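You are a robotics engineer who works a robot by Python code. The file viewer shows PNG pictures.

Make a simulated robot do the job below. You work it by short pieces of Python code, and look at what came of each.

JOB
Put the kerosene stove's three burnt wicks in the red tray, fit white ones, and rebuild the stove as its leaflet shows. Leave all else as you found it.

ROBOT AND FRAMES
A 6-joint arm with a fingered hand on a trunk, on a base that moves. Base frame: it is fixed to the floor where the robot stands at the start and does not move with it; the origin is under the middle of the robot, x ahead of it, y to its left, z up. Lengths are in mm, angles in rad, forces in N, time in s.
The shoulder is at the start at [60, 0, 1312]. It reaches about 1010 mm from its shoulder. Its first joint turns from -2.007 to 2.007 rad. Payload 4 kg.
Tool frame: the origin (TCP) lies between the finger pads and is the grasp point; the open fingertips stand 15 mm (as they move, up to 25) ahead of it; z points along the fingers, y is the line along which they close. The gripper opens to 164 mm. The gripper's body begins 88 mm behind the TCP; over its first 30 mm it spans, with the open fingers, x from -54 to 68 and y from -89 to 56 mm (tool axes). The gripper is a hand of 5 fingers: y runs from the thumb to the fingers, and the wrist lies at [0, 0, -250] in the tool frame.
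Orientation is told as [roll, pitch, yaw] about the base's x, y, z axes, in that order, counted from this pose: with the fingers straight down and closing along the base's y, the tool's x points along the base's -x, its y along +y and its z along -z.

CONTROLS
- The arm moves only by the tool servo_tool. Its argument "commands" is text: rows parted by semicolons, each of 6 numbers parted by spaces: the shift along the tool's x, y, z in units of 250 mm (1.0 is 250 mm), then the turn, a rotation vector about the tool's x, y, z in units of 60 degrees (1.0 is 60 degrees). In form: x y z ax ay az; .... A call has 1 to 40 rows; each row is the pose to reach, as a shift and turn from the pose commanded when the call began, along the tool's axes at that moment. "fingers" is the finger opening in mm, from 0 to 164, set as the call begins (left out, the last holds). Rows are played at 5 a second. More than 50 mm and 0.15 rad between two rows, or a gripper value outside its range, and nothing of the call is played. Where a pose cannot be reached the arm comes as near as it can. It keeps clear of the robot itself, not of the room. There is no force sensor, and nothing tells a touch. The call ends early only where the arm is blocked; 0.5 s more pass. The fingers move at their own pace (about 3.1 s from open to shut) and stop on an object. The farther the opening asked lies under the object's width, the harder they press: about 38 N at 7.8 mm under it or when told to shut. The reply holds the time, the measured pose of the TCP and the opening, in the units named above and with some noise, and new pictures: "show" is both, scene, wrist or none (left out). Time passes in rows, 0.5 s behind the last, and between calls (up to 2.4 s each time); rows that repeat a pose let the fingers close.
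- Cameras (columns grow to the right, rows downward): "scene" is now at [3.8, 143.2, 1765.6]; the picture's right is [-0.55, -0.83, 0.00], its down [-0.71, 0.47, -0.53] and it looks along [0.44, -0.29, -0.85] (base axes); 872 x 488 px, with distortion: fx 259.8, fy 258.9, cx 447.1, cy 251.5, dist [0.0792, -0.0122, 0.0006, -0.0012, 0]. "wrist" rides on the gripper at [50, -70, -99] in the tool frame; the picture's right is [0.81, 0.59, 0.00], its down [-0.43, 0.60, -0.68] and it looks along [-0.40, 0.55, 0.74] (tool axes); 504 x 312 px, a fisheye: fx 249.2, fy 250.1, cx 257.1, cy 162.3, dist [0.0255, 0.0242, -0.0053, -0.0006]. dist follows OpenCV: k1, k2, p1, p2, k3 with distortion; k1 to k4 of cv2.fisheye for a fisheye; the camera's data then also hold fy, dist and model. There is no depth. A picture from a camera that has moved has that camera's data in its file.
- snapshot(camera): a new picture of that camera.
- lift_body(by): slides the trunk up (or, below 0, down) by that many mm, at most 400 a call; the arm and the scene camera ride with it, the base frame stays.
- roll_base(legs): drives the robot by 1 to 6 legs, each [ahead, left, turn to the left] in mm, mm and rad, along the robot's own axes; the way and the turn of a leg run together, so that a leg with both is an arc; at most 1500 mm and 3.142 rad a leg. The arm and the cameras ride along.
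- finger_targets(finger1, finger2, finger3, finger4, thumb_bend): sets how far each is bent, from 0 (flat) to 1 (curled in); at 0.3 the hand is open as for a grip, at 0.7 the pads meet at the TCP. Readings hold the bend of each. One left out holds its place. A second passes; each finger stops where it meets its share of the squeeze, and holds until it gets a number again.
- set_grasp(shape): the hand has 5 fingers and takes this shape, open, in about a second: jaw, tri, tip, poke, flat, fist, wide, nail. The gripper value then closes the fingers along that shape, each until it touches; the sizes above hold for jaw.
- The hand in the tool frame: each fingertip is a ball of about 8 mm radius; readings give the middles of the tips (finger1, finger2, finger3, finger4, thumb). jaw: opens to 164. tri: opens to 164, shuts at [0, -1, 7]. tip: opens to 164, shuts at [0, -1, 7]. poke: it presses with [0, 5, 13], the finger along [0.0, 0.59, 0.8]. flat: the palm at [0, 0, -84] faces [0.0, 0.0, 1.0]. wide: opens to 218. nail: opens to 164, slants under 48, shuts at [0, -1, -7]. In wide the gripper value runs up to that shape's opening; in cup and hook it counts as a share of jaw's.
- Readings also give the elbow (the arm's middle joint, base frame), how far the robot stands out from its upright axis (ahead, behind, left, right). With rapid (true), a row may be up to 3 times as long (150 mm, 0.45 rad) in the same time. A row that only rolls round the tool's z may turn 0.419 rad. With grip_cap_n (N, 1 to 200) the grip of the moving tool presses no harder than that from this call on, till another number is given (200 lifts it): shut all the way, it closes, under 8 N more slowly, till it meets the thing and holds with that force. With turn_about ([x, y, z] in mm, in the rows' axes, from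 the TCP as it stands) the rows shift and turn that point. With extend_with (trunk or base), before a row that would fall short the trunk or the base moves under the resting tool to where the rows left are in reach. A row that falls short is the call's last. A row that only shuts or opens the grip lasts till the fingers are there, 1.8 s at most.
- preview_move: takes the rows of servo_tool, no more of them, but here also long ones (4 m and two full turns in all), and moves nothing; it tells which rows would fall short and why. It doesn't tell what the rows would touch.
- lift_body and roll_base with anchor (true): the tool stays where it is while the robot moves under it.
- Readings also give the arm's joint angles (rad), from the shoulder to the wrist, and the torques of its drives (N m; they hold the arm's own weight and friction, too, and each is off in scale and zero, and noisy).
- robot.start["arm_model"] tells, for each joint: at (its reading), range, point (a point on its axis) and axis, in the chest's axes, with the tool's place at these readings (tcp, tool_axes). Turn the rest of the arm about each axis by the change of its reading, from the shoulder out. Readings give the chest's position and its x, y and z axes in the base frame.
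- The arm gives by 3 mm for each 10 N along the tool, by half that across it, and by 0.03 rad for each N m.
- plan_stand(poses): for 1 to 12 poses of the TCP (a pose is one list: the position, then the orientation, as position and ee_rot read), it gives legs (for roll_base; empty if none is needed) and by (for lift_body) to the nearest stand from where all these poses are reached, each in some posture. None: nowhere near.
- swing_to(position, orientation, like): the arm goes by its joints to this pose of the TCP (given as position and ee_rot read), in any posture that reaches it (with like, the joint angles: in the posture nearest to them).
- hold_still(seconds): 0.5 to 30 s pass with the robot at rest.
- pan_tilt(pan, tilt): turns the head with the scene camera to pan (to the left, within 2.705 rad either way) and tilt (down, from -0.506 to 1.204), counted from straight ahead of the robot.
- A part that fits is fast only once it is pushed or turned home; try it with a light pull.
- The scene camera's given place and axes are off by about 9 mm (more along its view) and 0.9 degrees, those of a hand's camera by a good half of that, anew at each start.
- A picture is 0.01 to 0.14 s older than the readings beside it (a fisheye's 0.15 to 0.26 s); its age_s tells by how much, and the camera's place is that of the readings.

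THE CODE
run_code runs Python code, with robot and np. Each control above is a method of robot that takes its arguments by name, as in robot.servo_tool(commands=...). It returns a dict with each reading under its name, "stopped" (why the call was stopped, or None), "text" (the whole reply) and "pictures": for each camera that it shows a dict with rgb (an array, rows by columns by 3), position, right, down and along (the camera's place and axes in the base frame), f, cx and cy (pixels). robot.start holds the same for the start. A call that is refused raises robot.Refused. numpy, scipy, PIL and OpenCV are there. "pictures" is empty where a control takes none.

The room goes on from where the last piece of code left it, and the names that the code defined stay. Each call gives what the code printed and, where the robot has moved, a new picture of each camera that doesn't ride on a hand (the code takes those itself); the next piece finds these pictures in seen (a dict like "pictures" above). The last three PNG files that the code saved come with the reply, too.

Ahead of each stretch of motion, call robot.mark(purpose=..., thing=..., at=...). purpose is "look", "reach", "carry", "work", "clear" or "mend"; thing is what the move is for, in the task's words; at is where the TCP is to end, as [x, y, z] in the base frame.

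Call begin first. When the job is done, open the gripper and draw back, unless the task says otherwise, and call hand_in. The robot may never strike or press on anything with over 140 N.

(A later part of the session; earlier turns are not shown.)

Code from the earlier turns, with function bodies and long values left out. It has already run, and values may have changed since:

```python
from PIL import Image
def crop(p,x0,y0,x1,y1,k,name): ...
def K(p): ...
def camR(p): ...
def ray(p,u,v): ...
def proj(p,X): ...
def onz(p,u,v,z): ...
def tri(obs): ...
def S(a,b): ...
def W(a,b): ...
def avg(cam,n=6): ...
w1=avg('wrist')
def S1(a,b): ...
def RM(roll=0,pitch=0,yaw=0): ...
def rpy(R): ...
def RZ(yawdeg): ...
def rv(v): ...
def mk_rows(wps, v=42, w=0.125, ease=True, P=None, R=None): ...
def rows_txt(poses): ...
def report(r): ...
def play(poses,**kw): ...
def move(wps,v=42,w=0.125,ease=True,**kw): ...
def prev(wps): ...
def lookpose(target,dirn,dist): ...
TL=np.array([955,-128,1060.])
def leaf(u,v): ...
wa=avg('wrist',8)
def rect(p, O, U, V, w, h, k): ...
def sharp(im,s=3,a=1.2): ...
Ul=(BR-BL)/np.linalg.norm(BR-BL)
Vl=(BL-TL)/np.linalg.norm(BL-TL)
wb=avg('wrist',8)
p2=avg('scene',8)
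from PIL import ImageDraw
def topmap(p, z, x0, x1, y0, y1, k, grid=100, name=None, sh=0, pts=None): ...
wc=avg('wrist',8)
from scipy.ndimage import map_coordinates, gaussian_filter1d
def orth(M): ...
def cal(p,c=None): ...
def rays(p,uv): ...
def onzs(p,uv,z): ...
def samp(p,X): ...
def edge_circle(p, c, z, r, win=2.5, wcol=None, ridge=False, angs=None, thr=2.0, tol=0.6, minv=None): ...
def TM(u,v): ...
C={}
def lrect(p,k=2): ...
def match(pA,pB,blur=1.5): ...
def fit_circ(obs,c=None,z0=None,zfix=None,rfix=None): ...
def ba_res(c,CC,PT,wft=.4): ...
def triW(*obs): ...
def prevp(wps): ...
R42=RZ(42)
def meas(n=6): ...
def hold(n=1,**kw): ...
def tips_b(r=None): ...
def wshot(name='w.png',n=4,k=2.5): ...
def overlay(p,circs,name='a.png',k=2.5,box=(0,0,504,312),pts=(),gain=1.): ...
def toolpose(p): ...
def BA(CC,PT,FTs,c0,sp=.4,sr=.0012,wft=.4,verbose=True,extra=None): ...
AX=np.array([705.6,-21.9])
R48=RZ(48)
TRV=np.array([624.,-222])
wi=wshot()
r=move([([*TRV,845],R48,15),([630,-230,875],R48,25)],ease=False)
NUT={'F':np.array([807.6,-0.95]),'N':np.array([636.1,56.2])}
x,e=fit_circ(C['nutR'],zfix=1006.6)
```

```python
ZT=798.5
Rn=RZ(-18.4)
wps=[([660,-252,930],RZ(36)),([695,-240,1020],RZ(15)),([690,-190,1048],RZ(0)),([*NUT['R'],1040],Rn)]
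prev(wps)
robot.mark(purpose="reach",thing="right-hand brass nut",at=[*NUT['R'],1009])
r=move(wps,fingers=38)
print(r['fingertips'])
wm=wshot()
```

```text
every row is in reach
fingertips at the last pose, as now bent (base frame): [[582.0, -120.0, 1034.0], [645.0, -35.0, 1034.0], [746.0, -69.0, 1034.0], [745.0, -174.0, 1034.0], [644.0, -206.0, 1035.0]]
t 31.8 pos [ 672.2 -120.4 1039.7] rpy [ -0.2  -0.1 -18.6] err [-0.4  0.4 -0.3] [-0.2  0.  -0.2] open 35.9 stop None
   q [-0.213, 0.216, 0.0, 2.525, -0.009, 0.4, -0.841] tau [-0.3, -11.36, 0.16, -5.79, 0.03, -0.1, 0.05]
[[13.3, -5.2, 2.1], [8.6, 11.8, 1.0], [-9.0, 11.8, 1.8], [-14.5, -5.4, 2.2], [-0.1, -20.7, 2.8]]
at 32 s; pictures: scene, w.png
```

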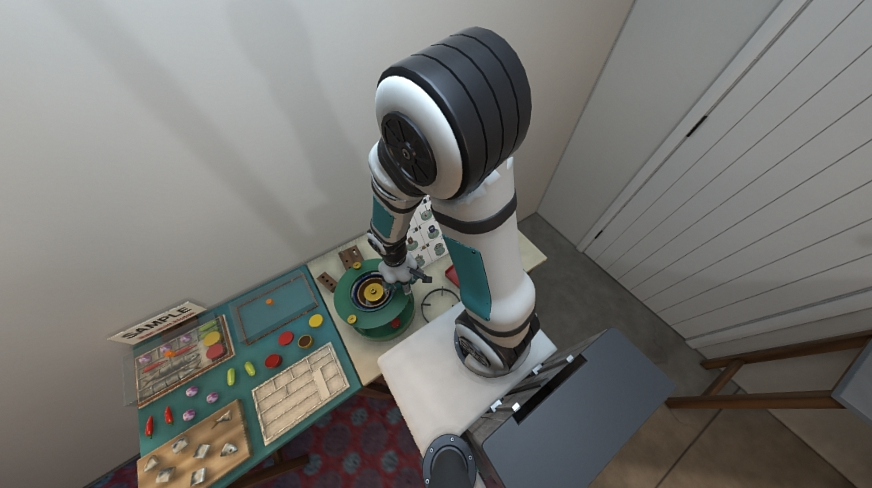

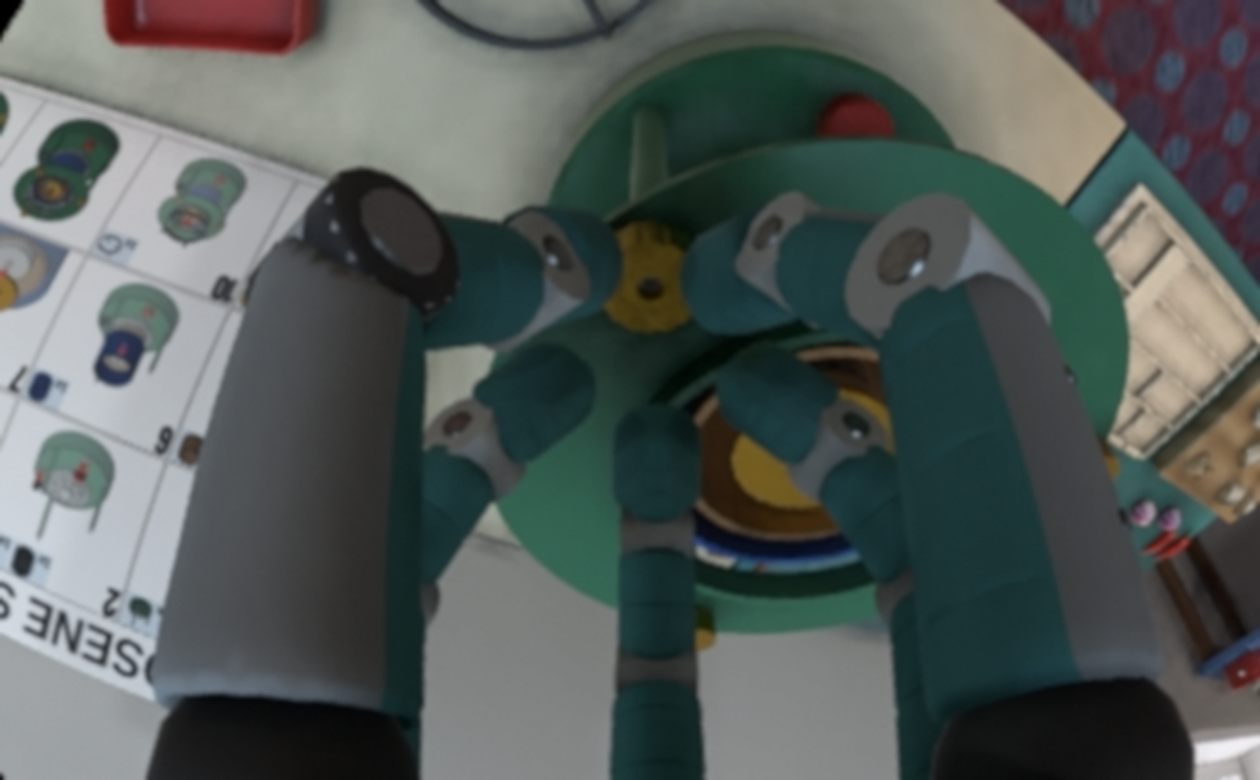

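```python
print(r['text'])
def overlay(p,circs,name='a.png',k=2.5,box=(0,0,504,312),pts=(),gain=1.,balls=()):
    x0,y0,x1,y1=box
    I=Image.fromarray(np.clip(p['rgb'][y0:y1,x0:x1].astype(float)*gain,0,255).astype(np.uint8)).resize((int((x1-x0)*k),int((y1-y0)*k)),Image.LANCZOS); d=ImageDraw.Draw(I)
    for c,z,r_ in circs:
        a=np.linspace(0,2*np.pi,int(max(16,min(120,r_*3))),endpoint=False); X=np.c_[c[0]+r_*np.cos(a),c[1]+r_*np.sin(a),np.full(len(a),z)]
        for u,v in (proj(p,X)+.5-[x0,y0])*k: d.ellipse([u-1,v-1,u+1,v+1],fill=(255,0,255))
    for X in pts:
        u,v=(proj(p,X)[0]+.5-[x0,y0])*k; d.line([u-5,v,u+5,v],fill=(255,0,0)); d.line([u,v-5,u,v+5],fill=(255,0,0))
    for X in balls:
        u,v=(proj(p,X)[0]+.5-[x0,y0])*k; q=8/np.linalg.norm(X-p['position'])*250*k; d.ellipse([u-q,v-q,u+q,v+q],outline=(255,255,0))
    I.save(name)
def t2b(p,T):
    P,R=toolpose(p); return P+np.array(T,float)@R.T
wm=avg('wrist',4)
overlay(cal(wm),[(NUT['R'],1006.6,12.6),(AX,992,120),(AX,1002,71)],k=5,box=(160,50,380,220),gain=1.8,balls=t2b(wm,r['fingertips']))
```

```text
time: 31.8
position: [672.2, -120.4, 1039.7]
ee_rot: [-0.003, -0.001, -0.325]
opening: 35.9
shape: jaw
bend: [0.69, 0.69, 0.69, 0.69, 0.62]
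fingertips: [[13.3, -5.2, 2.1], [8.6, 11.8, 1.0], [-9.0, 11.8, 1.8], [-14.5, -5.4, 2.2], [-0.1, -20.7, 2.8]]
joint angles: [-0.213, 0.216, 0.0, 2.525, -0.009, 0.4, -0.841]
joint torques: [-0.3, -11.36, 0.16, -5.79, 0.03, -0.1, 0.05]
elbow: [493.5, -195.0, 1649.5]
joints allow a turn about the tool's z of: [3.84, -2.094]
trunk travel left (down, up): [-840.0, 150.0]
robot x, y, heading: [331.2, -251.2, 0.184]
stands out: [423.0, 322.0, 308.0, 308.0]
chest position: [328.8, -248.6, 1311.9]
chest axes: [[0.9833, 0.1821, -0.0007], [-0.1821, 0.9833, -0.001], [0.0005, 0.0011, 1.0]]
head pan, tilt: [-0.588, 1.016]
at 32 s; pictures: a.png
```

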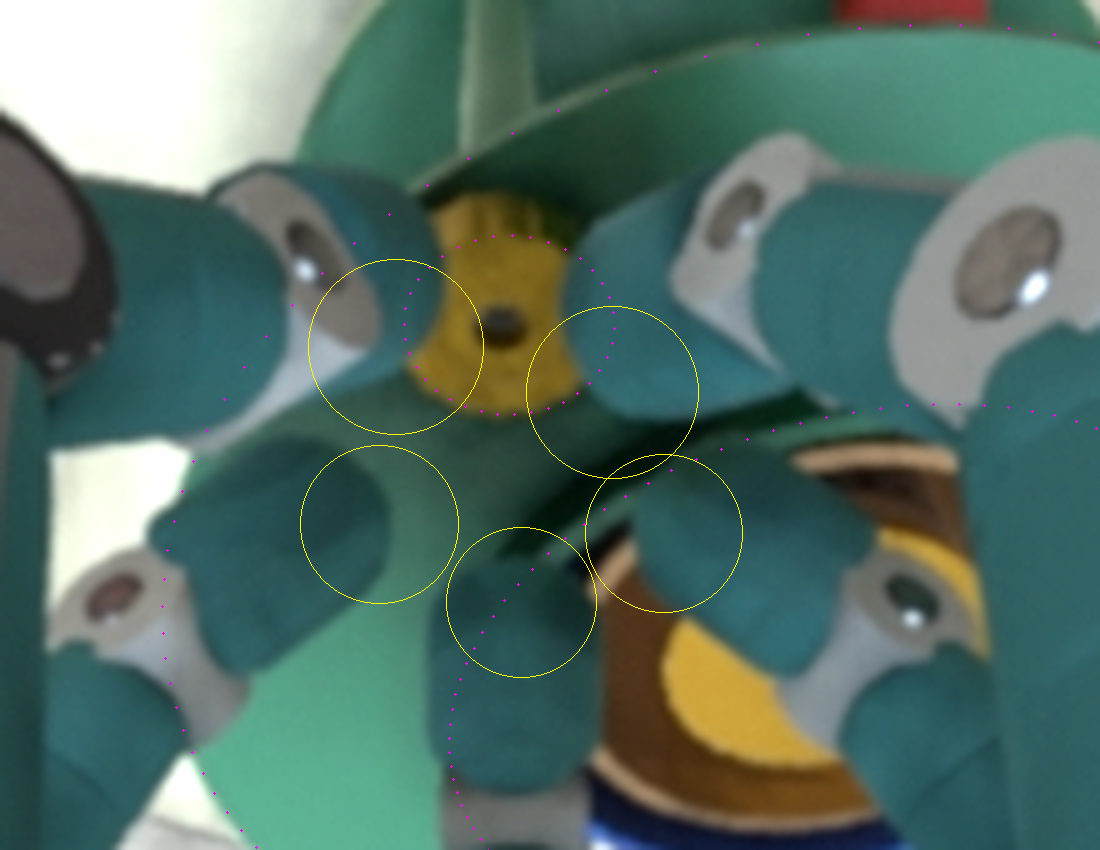

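```python
r=move([([*NUT['R'],1028],Rn,6)],ease=False)
print(r['fingertips'],r['bend'])
wm=avg('wrist',4)
overlay(cal(wm),[(NUT['R'],1006.6,12.6),(AX,992,120),(AX,1002,71)],k=5,box=(160,50,380,220),gain=1.8,balls=t2b(wm,r['fingertips']))
```

```text
t 32.6 pos [ 673.1 -119.8 1028.2] rpy [ -0.2  -0.1 -18.5] err [0.5 1.  0.2] [-0.2  0.  -0.1] open 37.7 stop None
   q [-0.213, 0.255, 0.0, 2.522, -0.009, 0.365, -0.841] tau [-0.4, -11.92, 0.29, -4.68, 0.11, -0.17, 0.1]
[[24.8, -7.2, 6.0], [15.7, 22.1, 5.5], [-15.5, 20.8, 6.0], [-25.8, -7.8, 7.0], [-0.2, -26.5, 6.6]] [0.61, 0.61, 0.61, 0.61, 0.61]
at 33 s; pictures: scene, a.png
```

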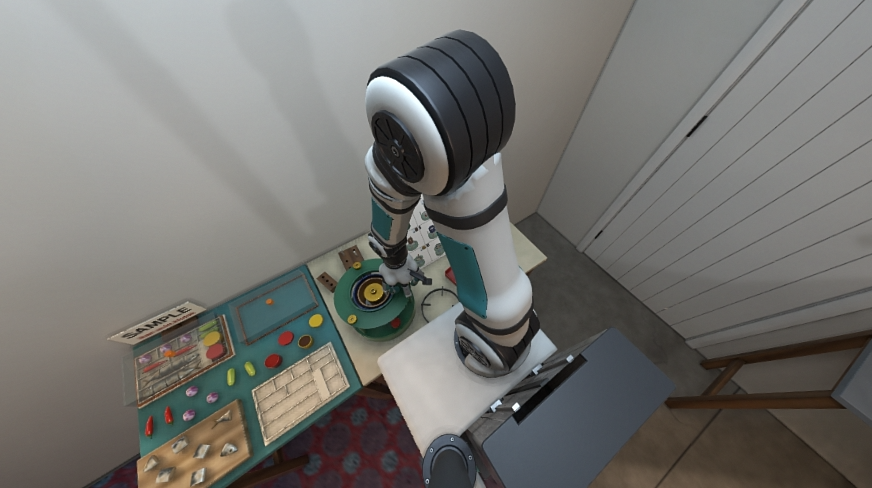

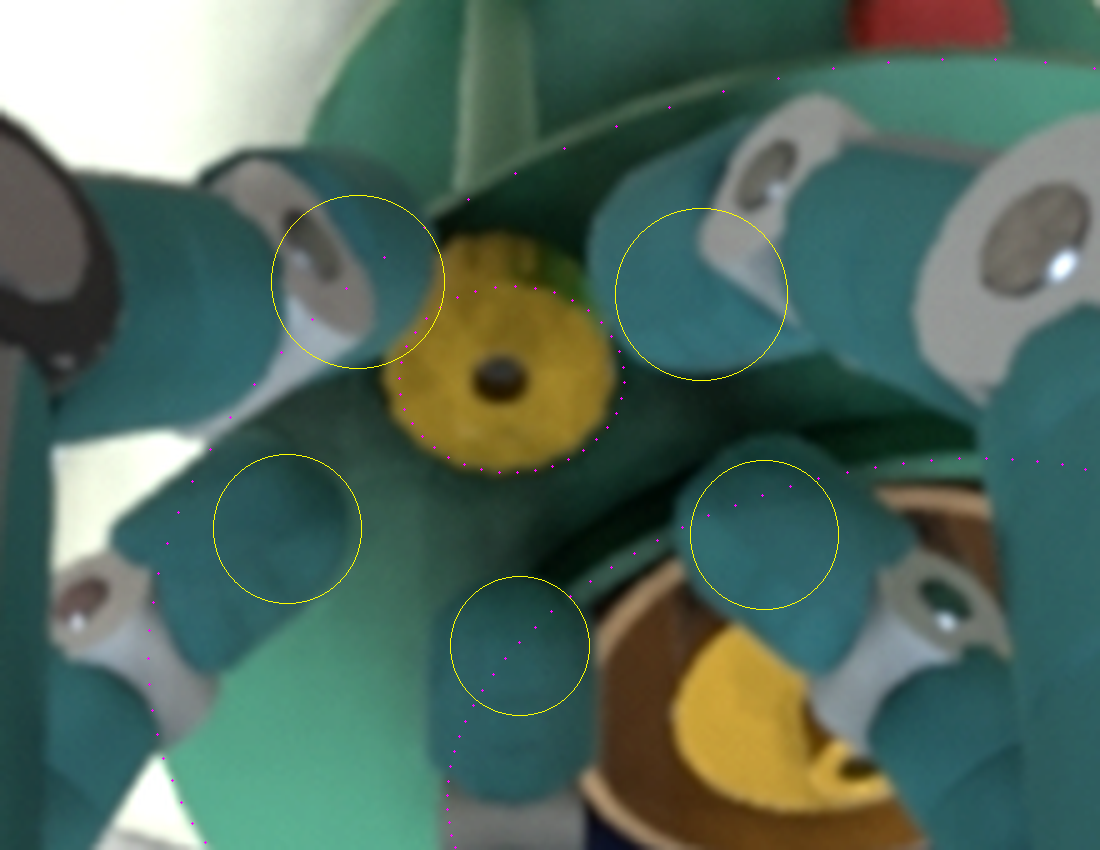

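```python
r=move([([*NUT['R'],1008.3],Rn,7)],ease=False)
r=hold(3,fingers=15,grip_cap_n=25)
print(r['fingertips'],r['bend'])
wn=avg('wrist',4)
robot.mark(purpose="work",thing="right-hand brass nut",at=[*NUT['R'],1012])
r=move([([*NUT['R'],1011.5],Rn,1.2)],ease=False)
print(r['fingertips'],r['bend'])
wo=avg('wrist',4)
def pair(ps,box=(160,50,380,220),k=3,gain=1.8,name='a.png'):
    x0,y0,x1,y1=box
    ims=[np.array(Image.fromarray(np.clip(p['rgb'][y0:y1,x0:x1].astype(float)*gain,0,255).astype(np.uint8)).resize((int((x1-x0)*k),int((y1-y0)*k)),Image.LANCZOS)) for p in ps]
    Image.fromarray(np.hstack(ims)).save(name)
pair([wn,wo])
```

```text
t 33.5 pos [ 671.6 -121.3 1009.4] rpy [ -0.2  -0.1 -18.5] err [-1.  -0.5  1.1] [-0.2  0.  -0.1] open 37.9 stop None
   q [-0.211, 0.321, 0.0, 2.515, -0.009, 0.305, -0.845] tau [0.79, -11.67, 0.17, -4.34, 0.17, -0.17, 0.12]
t 34.9 pos [ 673.6 -121.6 1007.4] rpy [ -0.3  -0.1 -18.5] err [ 1.  -0.8 -0.9] [-0.3  0.  -0.1] open 22.0 stop None
   q [-0.211, 0.325, 0.0, 2.515, -0.016, 0.304, -0.836] tau [-0.83, -13.41, 0.23, -5.54, 0.21, -0.46, 0.13]
[[15.8, -4.9, 4.9], [9.1, 12.7, 5.0], [-9.9, 13.4, 4.9], [-16.5, -5.1, 5.8], [0.5, -18.4, 5.8]] [0.66, 0.67, 0.67, 0.66, 0.65]
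t 35.7 pos [ 671.5 -121.3 1008.5] rpy [ -0.4   0.  -18.6] err [-1.1 -0.5 -3. ] [-0.4  0.1 -0.2] open 22.0 stop None
   q [-0.211, 0.321, 0.0, 2.515, -0.016, 0.307, -0.836] tau [-0.1, -16.92, 0.12, -6.66, 0.23, -0.42, 0.09]
[[15.6, -4.6, 6.4], [9.1, 12.7, 5.0], [-9.9, 13.4, 4.9], [-16.1, -5.0, 5.8], [0.5, -18.4, 5.8]] [0.66, 0.67, 0.66, 0.66, 0.65]
at 36 s; pictures: scene, a.png
```

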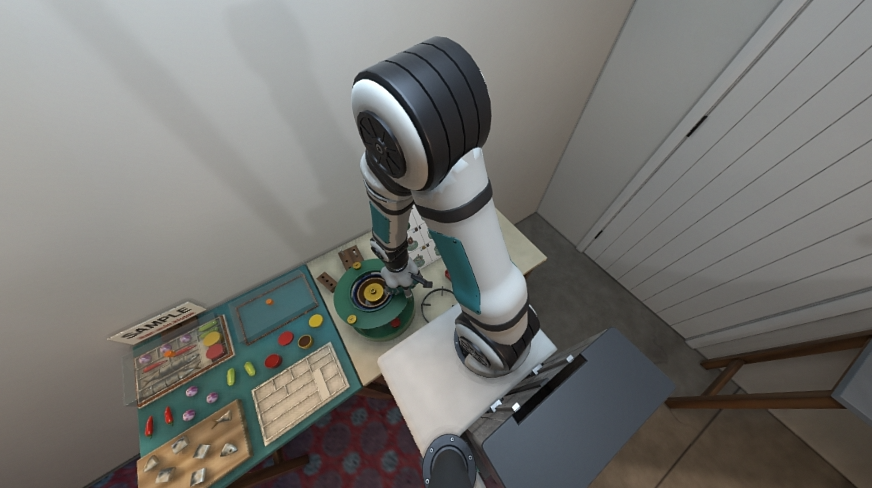

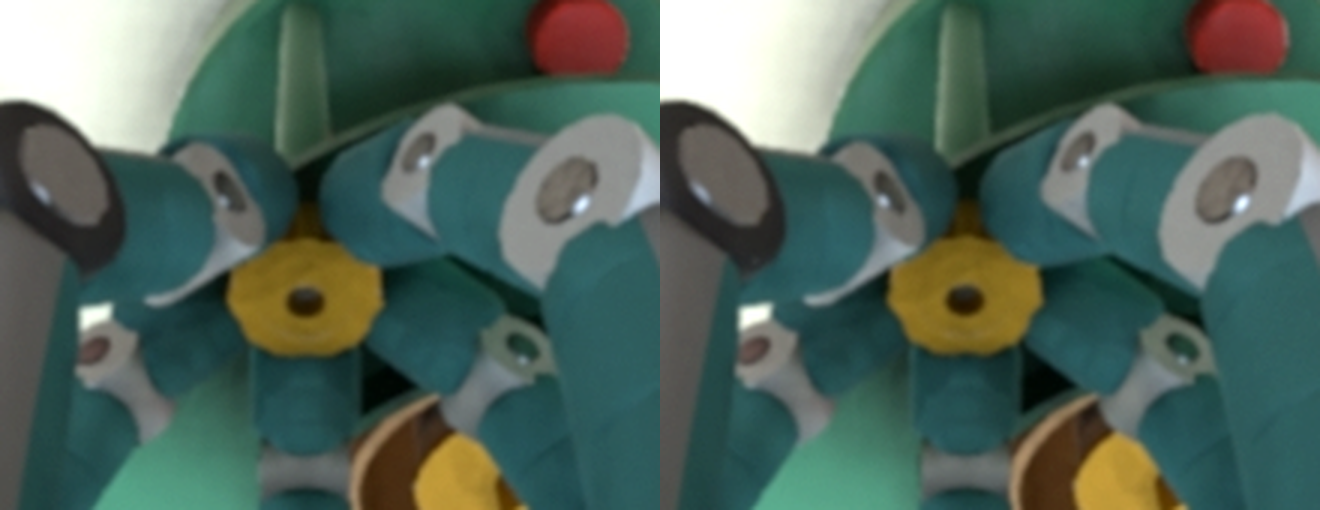

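```python
def turn(xy,z0,z1,y0,y1,step=18,first=None,**kw):
    n=int(np.ceil(abs(y1-y0)/step))
    a=np.arange(1,n+1)/n
    if first is not None:
        a=np.r_[first/abs(y1-y0),a] if first<abs(y1-y0)/n else a
    return play([(np.array([*xy,z0+(z1-z0)*t]),RZ(y0+(y1-y0)*t)) for t in a],**kw)
r=turn(NUT['R'],1009.5,1010,-18.4,41.6,step=10,first=4)
print(r['fingertips'],r['bend'])
wp=avg('wrist',4)
overlay(cal(wp),[(NUT['R'],1006.6,12.6),(AX,992,120),(AX,1002,71),(AX,982.5,48.5)],gain=1.8,name='w.png')
pair([wo,wp])
```

```text
t 37.6 pos [ 672.  -123.7 1008.3] rpy [-0.5  0.3 41.7] err [-0.6 -2.9 -1.7] [-0.5 -0.1  0.1] open 20.5 stop None
   q [-0.213, 0.325, 0.0, 2.519, -0.031, 0.3, -1.873] tau [-0.69, -17.33, 0.01, -7.85, 0.53, -1.02, 0.04]
[[7.9, -8.6, 2.1], [9.7, 6.1, 1.7], [2.7, 12.9, 2.2], [-17.9, 2.6, 5.0], [-0.1, -14.4, 4.4]] [0.71, 0.71, 0.71, 0.67, 0.65]
at 38 s; pictures: scene, w.png, a.png
```

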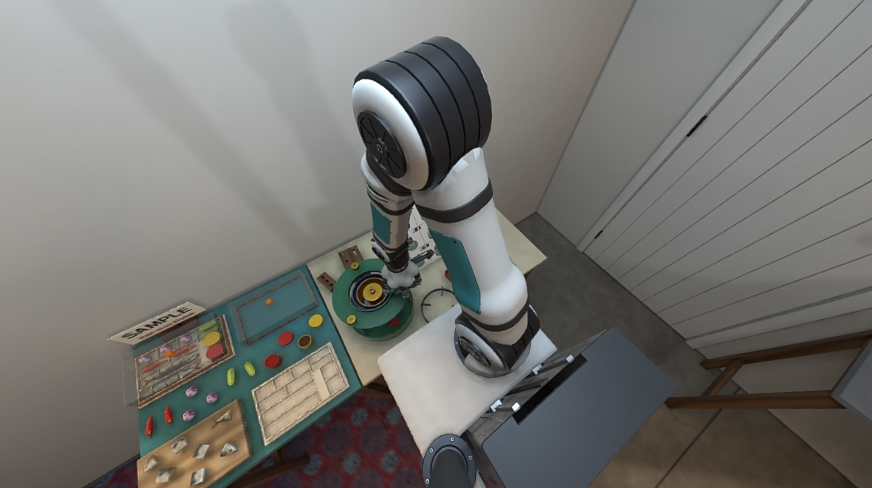

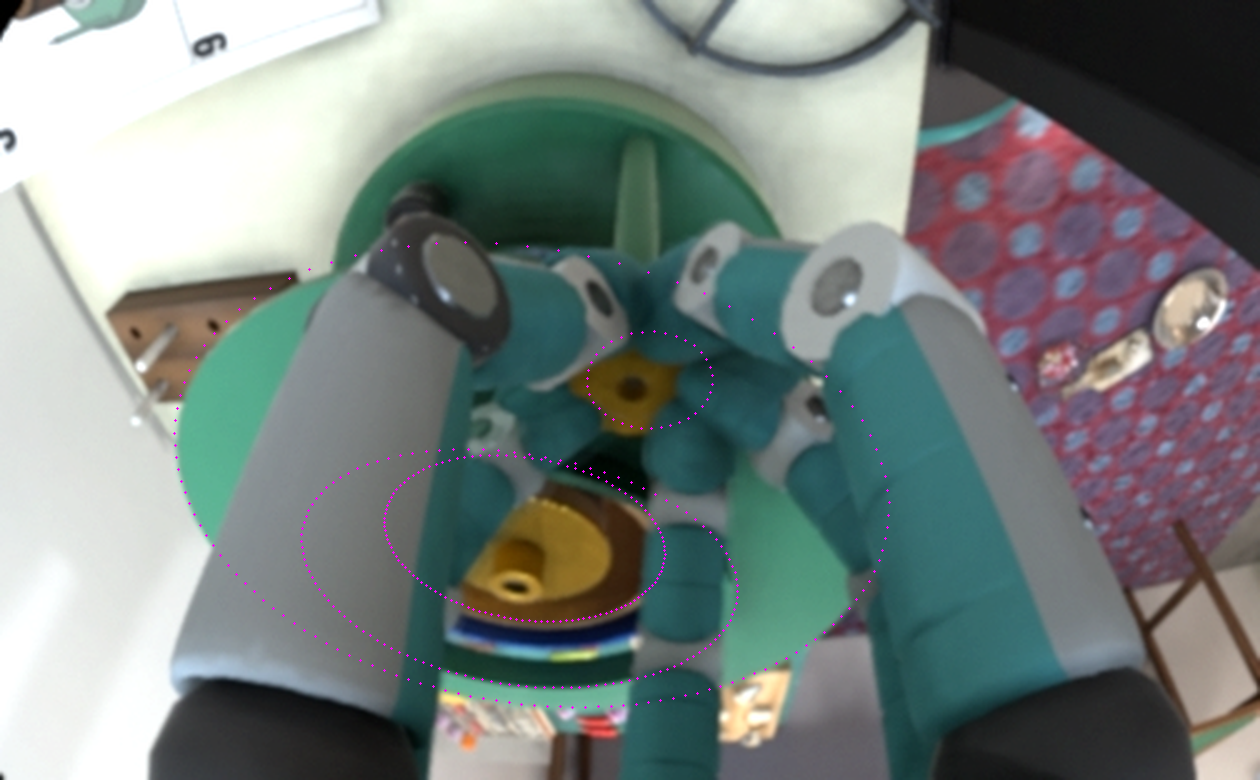

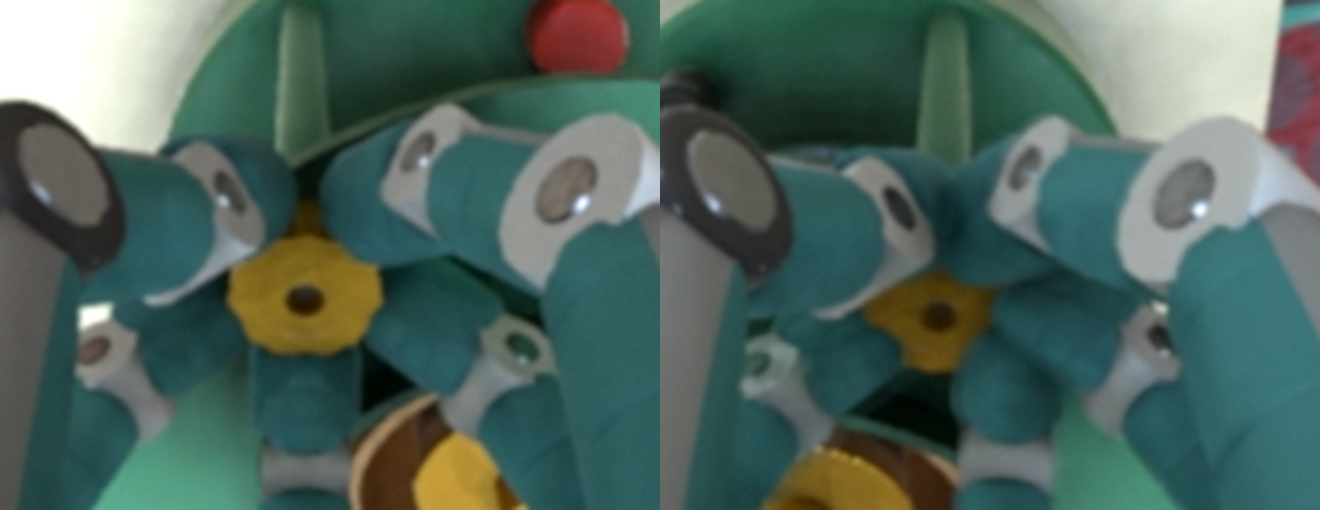

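```python
print(r['text'])
p3=avg('scene',4)
pair([p2,p3],box=(320,240,430,350),k=6,gain=1.5,name='b.png')
A=topmap(cal(wm),860,560,860,-170,130,2.2,grid=50); B=topmap(cal(wp),860,560,860,-170,130,2.2,grid=50)
Image.fromarray(np.clip(np.hstack([np.array(A),np.array(B)])*1.5,0,255).astype(np.uint8)).save('a.png')
A=topmap(cal(wm),991,560,860,-170,130,2.2,grid=50); B=topmap(cal(wp),991,560,860,-170,130,2.2,grid=50)
Image.fromarray(np.clip(np.hstack([np.array(A),np.array(B)])*1.5,0,255).astype(np.uint8)).save('c.png')
```

```text
time: 37.6
position: [672.0, -123.7, 1008.3]
ee_rot: [-0.008, 0.005, 0.728]
opening: 20.5
shape: jaw
bend: [0.71, 0.71, 0.71, 0.67, 0.65]
fingertips: [[7.9, -8.6, 2.1], [9.7, 6.1, 1.7], [2.7, 12.9, 2.2], [-17.9, 2.6, 5.0], [-0.1, -14.4, 4.4]]
joint angles: [-0.213, 0.325, 0.0, 2.519, -0.031, 0.3, -1.873]
joint torques: [-0.69, -17.33, 0.01, -7.85, 0.53, -1.02, 0.04]
elbow: [524.5, -180.4, 1635.1]
joints allow a turn about the tool's z of: [4.887, -1.047]
trunk travel left (down, up): [-840.0, 150.0]
robot x, y, heading: [331.2, -251.2, 0.184]
stands out: [422.0, 322.0, 308.0, 308.0]
chest position: [330.5, -249.9, 1310.7]
chest axes: [[0.9833, 0.182, -0.0009], [-0.182, 0.9833, -0.0006], [0.0008, 0.0007, 1.0]]
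head pan, tilt: [-0.588, 1.016]
at 38 s; pictures: b.png, a.png, c.png
```

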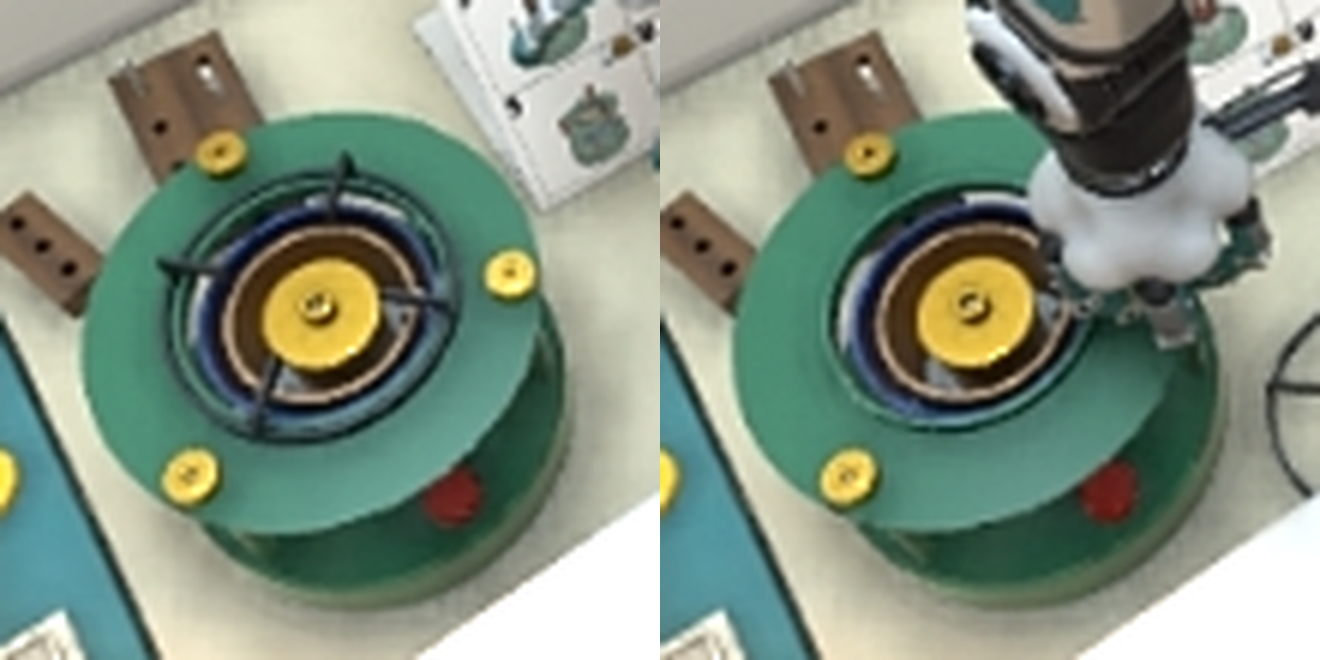

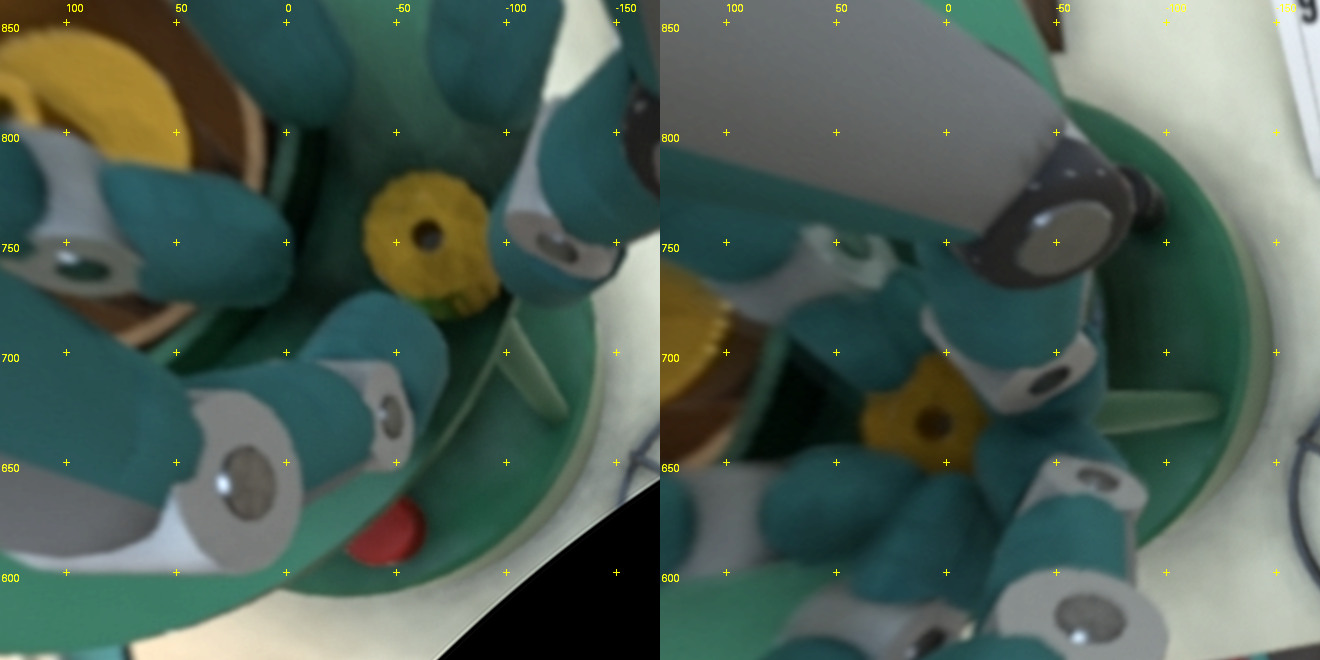

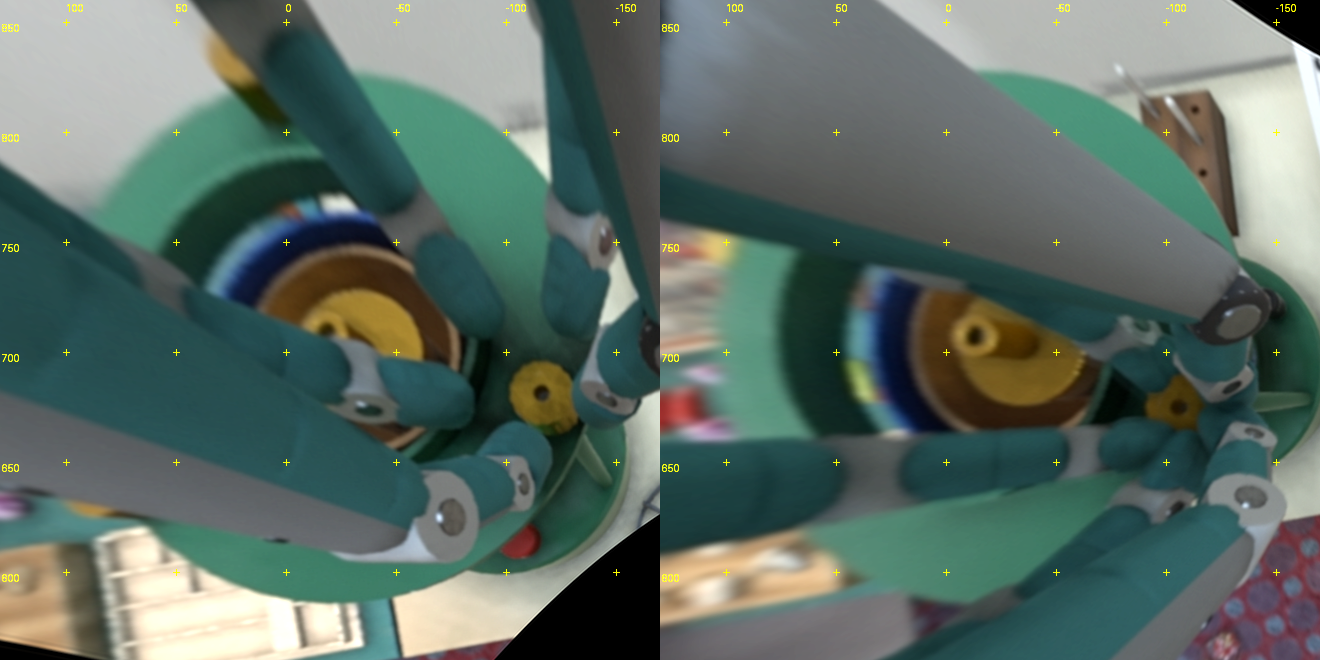

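```python
robot.mark(purpose="mend",thing="right-hand brass nut",at=[*NUT['R'],1012])
r=move([([*NUT['R'],1009.5],None,1),([*NUT['R'],1009.5],None,1)],ease=False,fingers=37)
r=hold(2)
print(r['fingertips'],r['bend'])
wq=avg('wrist',4)
def nutmaps(ps,c,z,name='a.png',k=10,h=22,gain=2.):
    ims=[]
    for p_ in ps:
        I=topmap(cal(p_),z,c[0]-h,c[0]+h,c[1]-h,c[1]+h,k,grid=10,sh=8)
        ims.append(np.clip(np.array(I)*gain,0,255).astype(np.uint8))
    Image.fromarray(np.hstack(ims)).save(name)
nutmaps([wc,wo,wq],NUT['R'],1006.6,gain=1.3)
overlay(cal(wq),[(NUT['R'],1006.6,12.6),(AX,992,120),(AX,1002,71),(AX,982.5,48.5)],gain=1.8,name='w.png')
```

```text
t 39.6 pos [ 672.4 -121.8 1009.3] rpy [-0.2  0.1 41.6] err [-0.2 -1.  -0.2] [-0.2 -0.1 -0. ] open 38.1 stop None
   q [-0.213, 0.319, 0.0, 2.515, -0.017, 0.307, -1.883] tau [-0.31, -12.75, -0.27, -4.26, 0.15, -0.19, 0.11]
t 40.1 pos [ 672.1 -122.  1009.2] rpy [-0.3  0.2 41.5] err [-0.5 -1.2 -0.3] [-0.4 -0.  -0.1] open 38.1 stop None
   q [-0.213, 0.319, 0.0, 2.515, -0.017, 0.307, -1.883] tau [-0.2, -13.24, 0.04, -4.12, 0.05, -0.1, 0.09]
[[25.2, -8.5, 6.3], [14.5, 20.5, 5.4], [-15.5, 21.0, 6.4], [-25.4, -9.2, 7.4], [-0.1, -26.7, 5.8]] [0.61, 0.61, 0.61, 0.61, 0.61]
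at 40 s; pictures: scene, a.png, w.png
```

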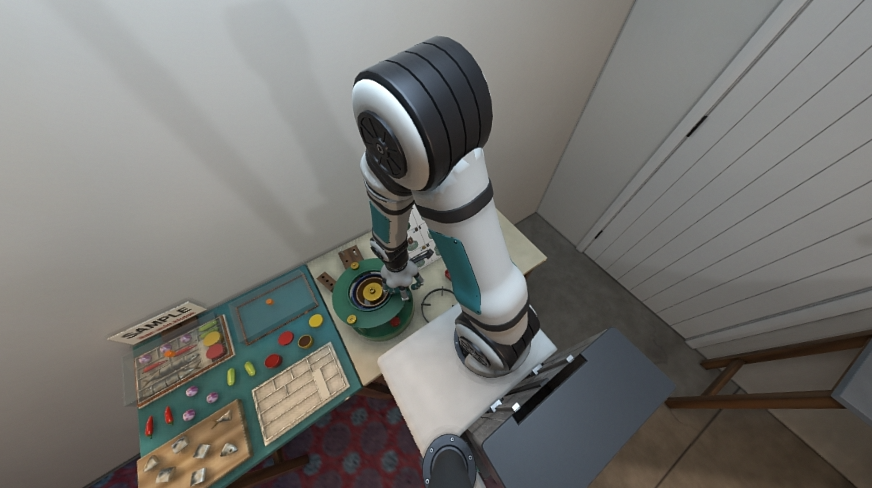

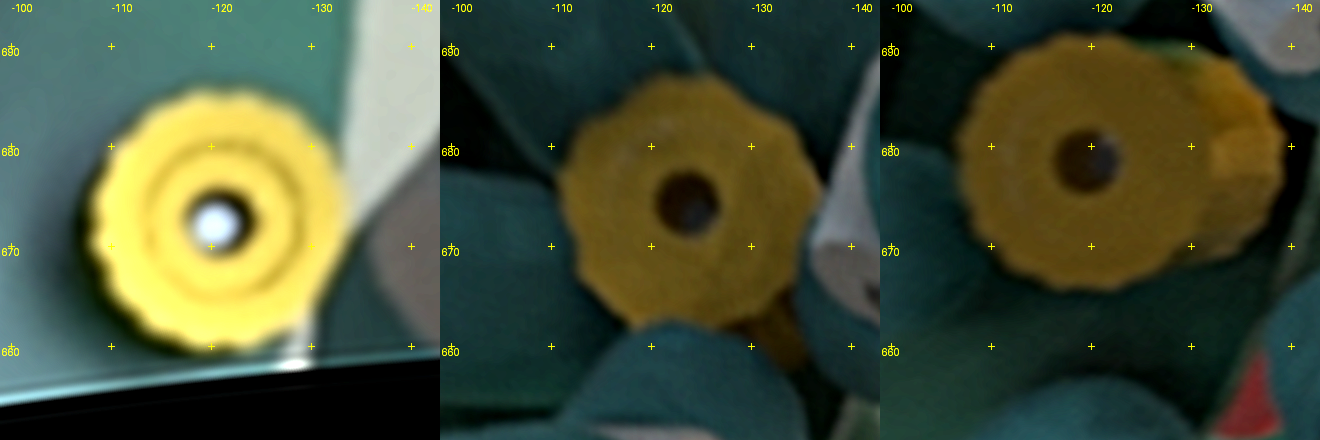

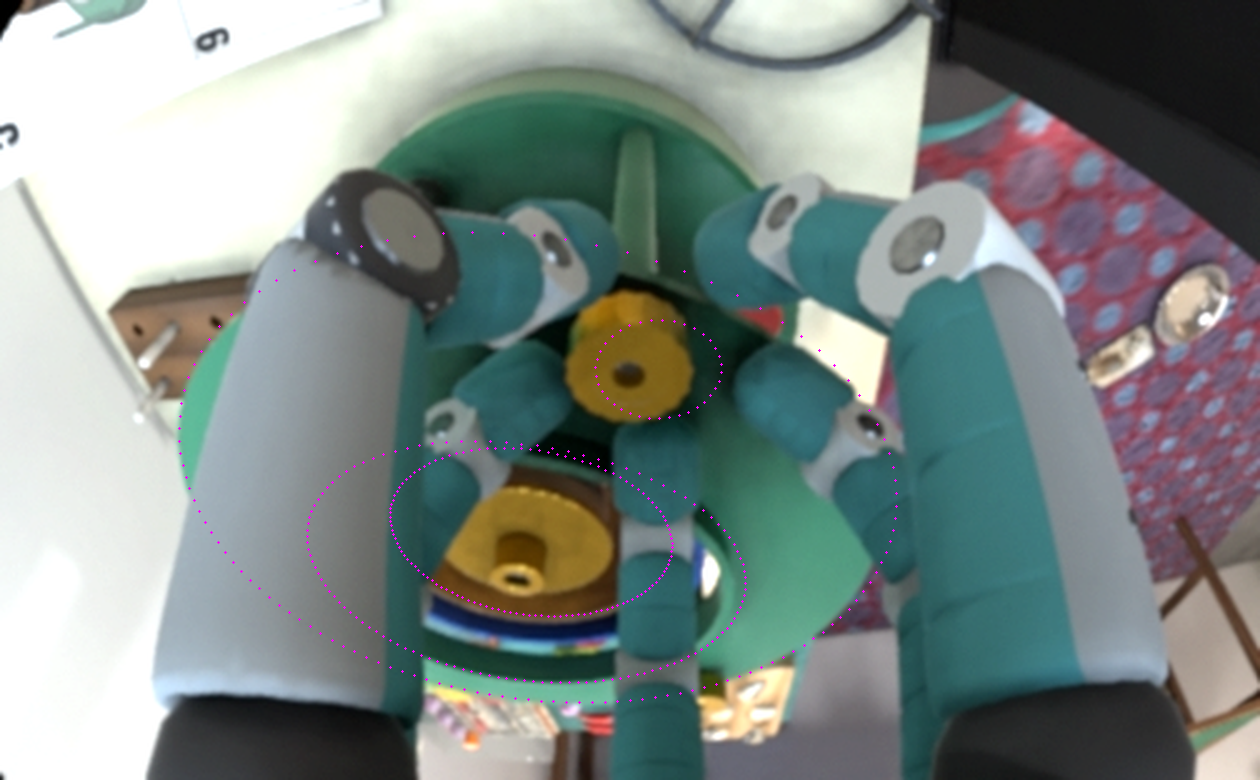

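```python
def outline(p,c,z,r=12.7,angs=np.arange(0,360,2.),wcol=[1,.3,-1]):
    a=np.radians(angs); rr=np.arange(-2,2.01,.05)+r
    X=np.stack([c[0]+np.outer(np.cos(a),rr),c[1]+np.outer(np.sin(a),rr),np.full((len(a),len(rr)),z)],-1)
    col,ok=samp(p,X.reshape(-1,3)); g=-gaussian_filter1d(col.reshape(len(a),-1,3)@np.array(wcol,float),6,axis=1,order=1,mode='nearest')
    return rr[g.argmax(1)]
def phase(p,c,z,angs):
    rr=outline(p,c,z,angs=angs); a=np.radians(angs); out=[]
    for n in [12,14,15,16,18,20]:
        A=np.c_[np.ones(len(a)),np.cos(a),np.sin(a),np.cos(2*a),np.sin(2*a),np.cos(n*a),np.sin(n*a)]
        s=np.linalg.lstsq(A,rr,rcond=None)[0]; out.append((n,round(np.hypot(*s[5:]),2),round(np.degrees(np.arctan2(s[6],s[5]))/n,1)))
    return out
print(phase(cal(wc),NUT['R'],1006.6,np.arange(0,360,2.)))
x,uv,q=edge_circle(cal(wq),[678.5,-119.5],1006.6,12.8,wcol=[1,.3,-1],angs=np.arange(-10,200,4)); print(x,q)
print(phase(cal(wq),x[:2],1006.6,np.arange(-20,200,2.)))
print(phase(cal(wm),[674,-121.8],1006.6,np.arange(-40,160,2.)))
# stove motion from the scene camera
p4=avg('scene',6)
def blob(p,uv0,rad=7):
    u0,v0=uv0; f=p['rgb'].astype(float); y=np.clip(f[...,0]-f[...,2]-35,0,60)*(f[...,1]>.68*f[...,0])
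    vv,uu=np.mgrid[:f.shape[0],:f.shape[1]]
    for i in range(4):
        m=y*(np.hypot(uu-u0,vv-v0)<rad); u0,v0=(m*uu).sum()/m.sum(),(m*vv).sum()/m.sum()
    return u0,v0
for n,uv,z,rad in [('F',(356.5,265),1004,6.5),('N',(351.5,319),1004,6.5),('cap',(373,292),981,11)]:
    a=onz(p2,*blob(p2,uv,rad),z); b=onz(p4,*blob(p4,uv,rad),z); print(n,a,b-a)
```

```text
[(12, np.float64(0.03), np.float64(10.8)), (14, np.float64(0.01), np.float64(-8.5)), (15, np.float64(0.06), np.float64(5.4)), (16, np.float64(0.06), np.float64(-10.9)), (18, np.float64(0.02), np.float64(6.0)), (20, np.float64(0.01), np.float64(4.6))]
[ 678.44 -119.38   12.73] (53, 0.14)
[(12, np.float64(0.05), np.float64(-14.1)), (14, np.float64(0.06), np.float64(12.3)), (15, np.float64(0.06), np.float64(4.8)), (16, np.float64(0.15), np.float64(10.5)), (18, np.float64(0.03), np.float64(4.4)), (20, np.float64(0.02), np.float64(8.3))]
[(12, np.float64(0.01), np.float64(9.4)), (14, np.float64(0.09), np.float64(7.0)), (15, np.float64(0.13), np.float64(10.9)), (16, np.float64(0.11), np.float64(-8.0)), (18, np.float64(0.01), np.float64(-9.9)), (20, np.float64(0.02), np.float64(-4.0))]
F [ 810.71    2.58 1004.  ] [2.36 7.33 0.  ]
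N [ 635.38   55.14 1004.  ] [0.41 0.99 0.  ]
cap [705.71 -20.83 981.  ] [2.89 2.99 0.  ]
at 40 s; pictures: none, as the robot has not moved
```

```python
NUT['R']=np.array([678.4,-119.2])
robot.mark(purpose="work",thing="right-hand brass nut",at=[*NUT['R'],1018])
Rn=RZ(41.6)
r=move([([678.6,-118.6,1008],Rn,4)],ease=False)
r=hold(3,fingers=12,grip_cap_n=30)
print(r['fingertips'])
ws=[avg('wrist',3)]
for z in [1011,1013,1015,1017]:
    r=move([([678.6,-118.6,z],Rn,3.1)],ease=False)
    ws.append(avg('wrist',3))
    if r['position'][2]>1011: break
print(r['fingertips'])
pair([ws[0],ws[-1]])
overlay(cal(ws[-1]),[],gain=1.8,name='w.png')
```

```text
t 41.0 pos [ 676.9 -119.1 1009.6] rpy [-0.1  0.2 41.7] err [-1.7 -0.5  1.6] [-0.2  0.1  0.1] open 38.1 stop None
   q [-0.211, 0.332, 0.0, 2.496, -0.014, 0.314, -1.89] tau [0.6, -12.66, -0.01, -5.72, 0.3, -0.77, 0.08]
t 43.2 pos [ 678.5 -118.5 1009. ] rpy [-0.2  0.2 41.5] err [-0.1  0.1  1. ] [-0.3 -0.  -0.1] open 30.0 stop None
   q [-0.211, 0.339, 0.0, 2.492, -0.019, 0.311, -1.883] tau [-0.36, -15.7, -0.37, -6.92, 0.05, -0.57, 0.08]
[[18.5, -5.6, 5.1], [10.7, 14.6, 4.1], [-10.1, 13.3, 4.2], [-15.7, -5.0, 3.1], [0.4, -17.7, 3.4]]
t 43.9 pos [ 679.4 -117.9 1007.7] rpy [-0.2  0.2 41.5] err [ 0.8  0.7 -3.3] [-0.3 -0.  -0.1] open 30.5 stop None
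   q [-0.213, 0.333, 0.0, 2.496, -0.019, 0.312, -1.881] tau [-0.08, -17.93, -0.05, -6.5, 0.16, -0.08, 0.03]
t 44.6 pos [ 679.7 -116.8 1010.1] rpy [-0.2  0.2 41.5] err [ 1.1  1.8 -2.9] [-0.3 -0.  -0.1] open 30.4 stop None
   q [-0.215, 0.328, 0.0, 2.498, -0.017, 0.316, -1.88] tau [0.39, -17.97, 0.22, -6.02, -0.02, 0.52, -0.02]
t 45.2 pos [ 679.2 -118.5 1010.7] rpy [-0.2  0.2 41.5] err [ 0.6  0.1 -4.3] [-0.3 -0.  -0.1] open 30.4 stop None
   q [-0.213, 0.323, 0.0, 2.499, -0.016, 0.319, -1.885] tau [1.39, -17.77, -0.02, -5.76, -0.24, 0.45, 0.12]
t 45.6 pos [ 678.2 -117.6 1013.3] rpy [-0.2  0.3 41.5] err [-0.4  1.  -3.7] [-0.4  0.1 -0.1] open 30.4 stop None
   q [-0.213, 0.316, 0.0, 2.499, -0.017, 0.326, -1.883] tau [0.75, -17.96, -0.32, -5.66, -0.18, 0.49, 0.16]
[[17.6, -6.3, 3.7], [10.3, 14.5, 2.9], [-11.1, 12.4, 2.8], [-15.7, -5.0, 3.1], [0.4, -17.4, 2.5]]
at 46 s; pictures: scene, a.png, w.png
```

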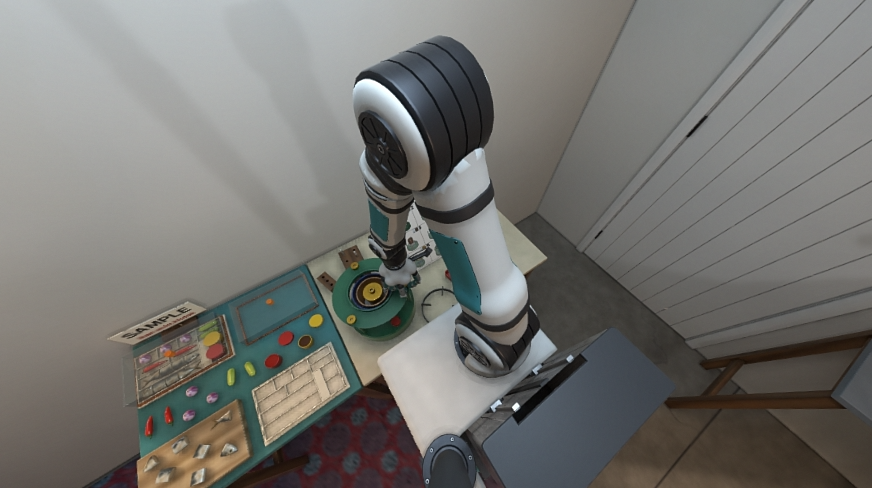

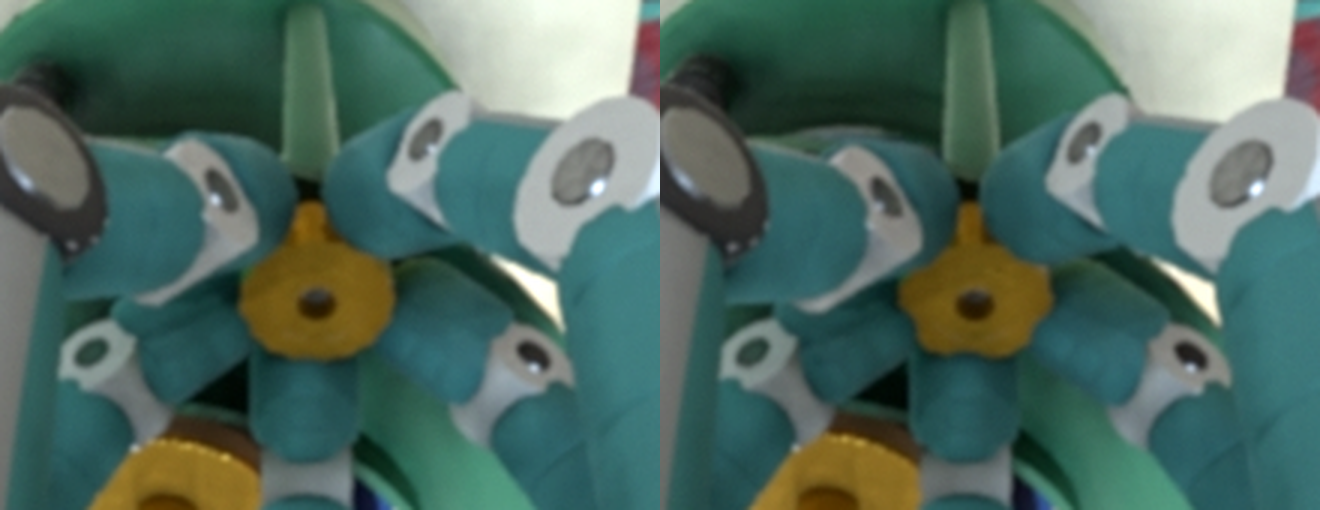

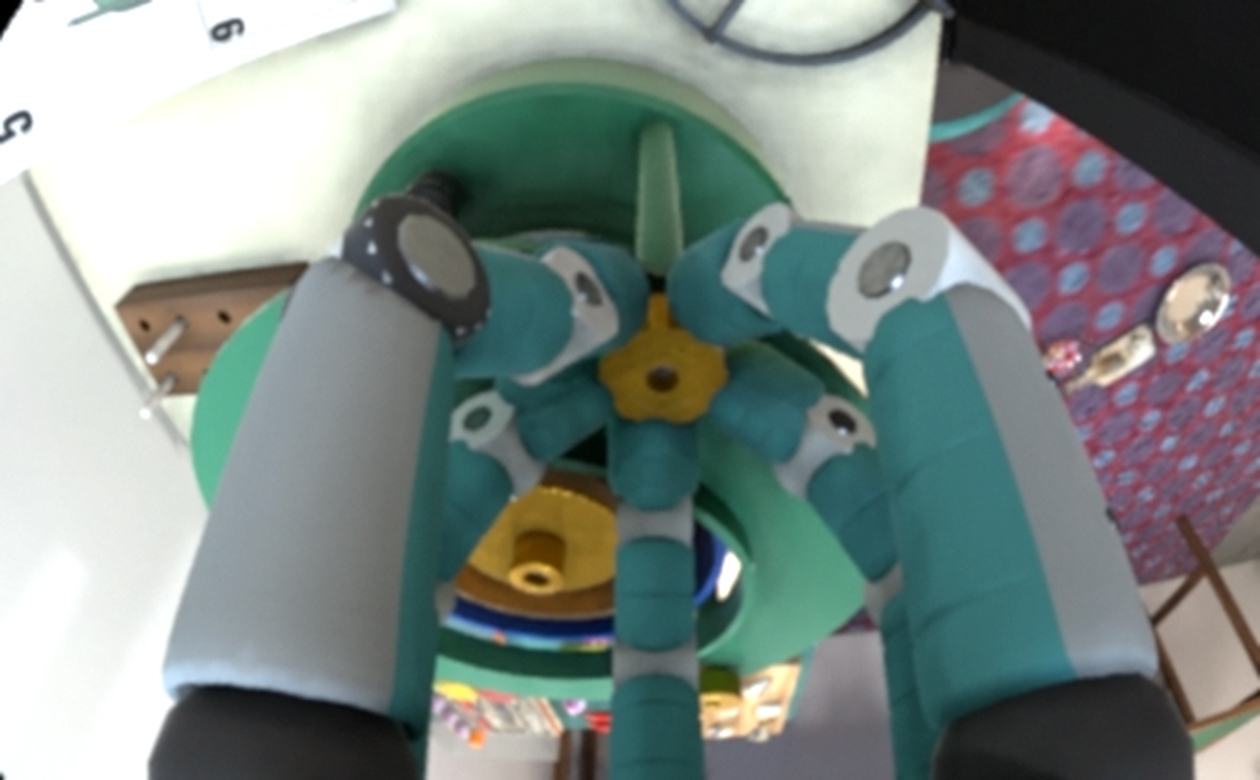

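```python
r=move([([678.6,-118.6,1007.5],Rn,2.5)],ease=False)
print(r['fingertips'])
r=hold(2,fingers=37)
print(r['fingertips'])
wr=avg('wrist',4)
overlay(cal(wr),[(NUT['R'],1006.6,12.6)],gain=1.8,name='w.png')
im=np.hstack([sharp(rect(wb,TL+Ul*5+Vl*215,Ul,Vl,100,90,7),9,1.5),sharp(rect(wb,TL+Ul*110+Vl*22,Ul,Vl,110,90,7),9,1.5)])
Image.fromarray(np.clip(im*1.4,0,255).astype(np.uint8)).save('a.png')
```

```text
t 46.9 pos [ 678.2 -119.9 1007.1] rpy [ 0.   0.1 41.7] err [-0.4 -1.3 -0.4] [-0.1  0.1  0.1] open 30.4 stop None
   q [-0.208, 0.337, 0.0, 2.496, -0.012, 0.311, -1.897] tau [-1.27, -17.39, 0.21, -8.48, 0.58, -1.29, 0.11]
[[18.6, -5.6, 4.3], [10.3, 14.5, 2.9], [-9.4, 12.1, 2.8], [-13.8, -4.7, 2.8], [0.7, -16.4, 4.5]]
t 48.4 pos [ 679.3 -117.8 1008.5] rpy [-0.1  0.  41.6] err [0.7 0.8 1. ] [-0. -0. -0.] open 37.0 stop None
   q [-0.209, 0.332, 0.0, 2.496, -0.003, 0.312, -1.901] tau [-0.59, -13.75, -0.09, -5.4, 0.21, -0.28, 0.09]
[[23.3, -7.1, 4.5], [10.5, 17.3, 3.2], [-11.3, 13.4, 3.2], [-16.3, -5.7, 3.3], [0.0, -19.9, 3.5]]
at 48 s; pictures: scene, w.png, a.png
```

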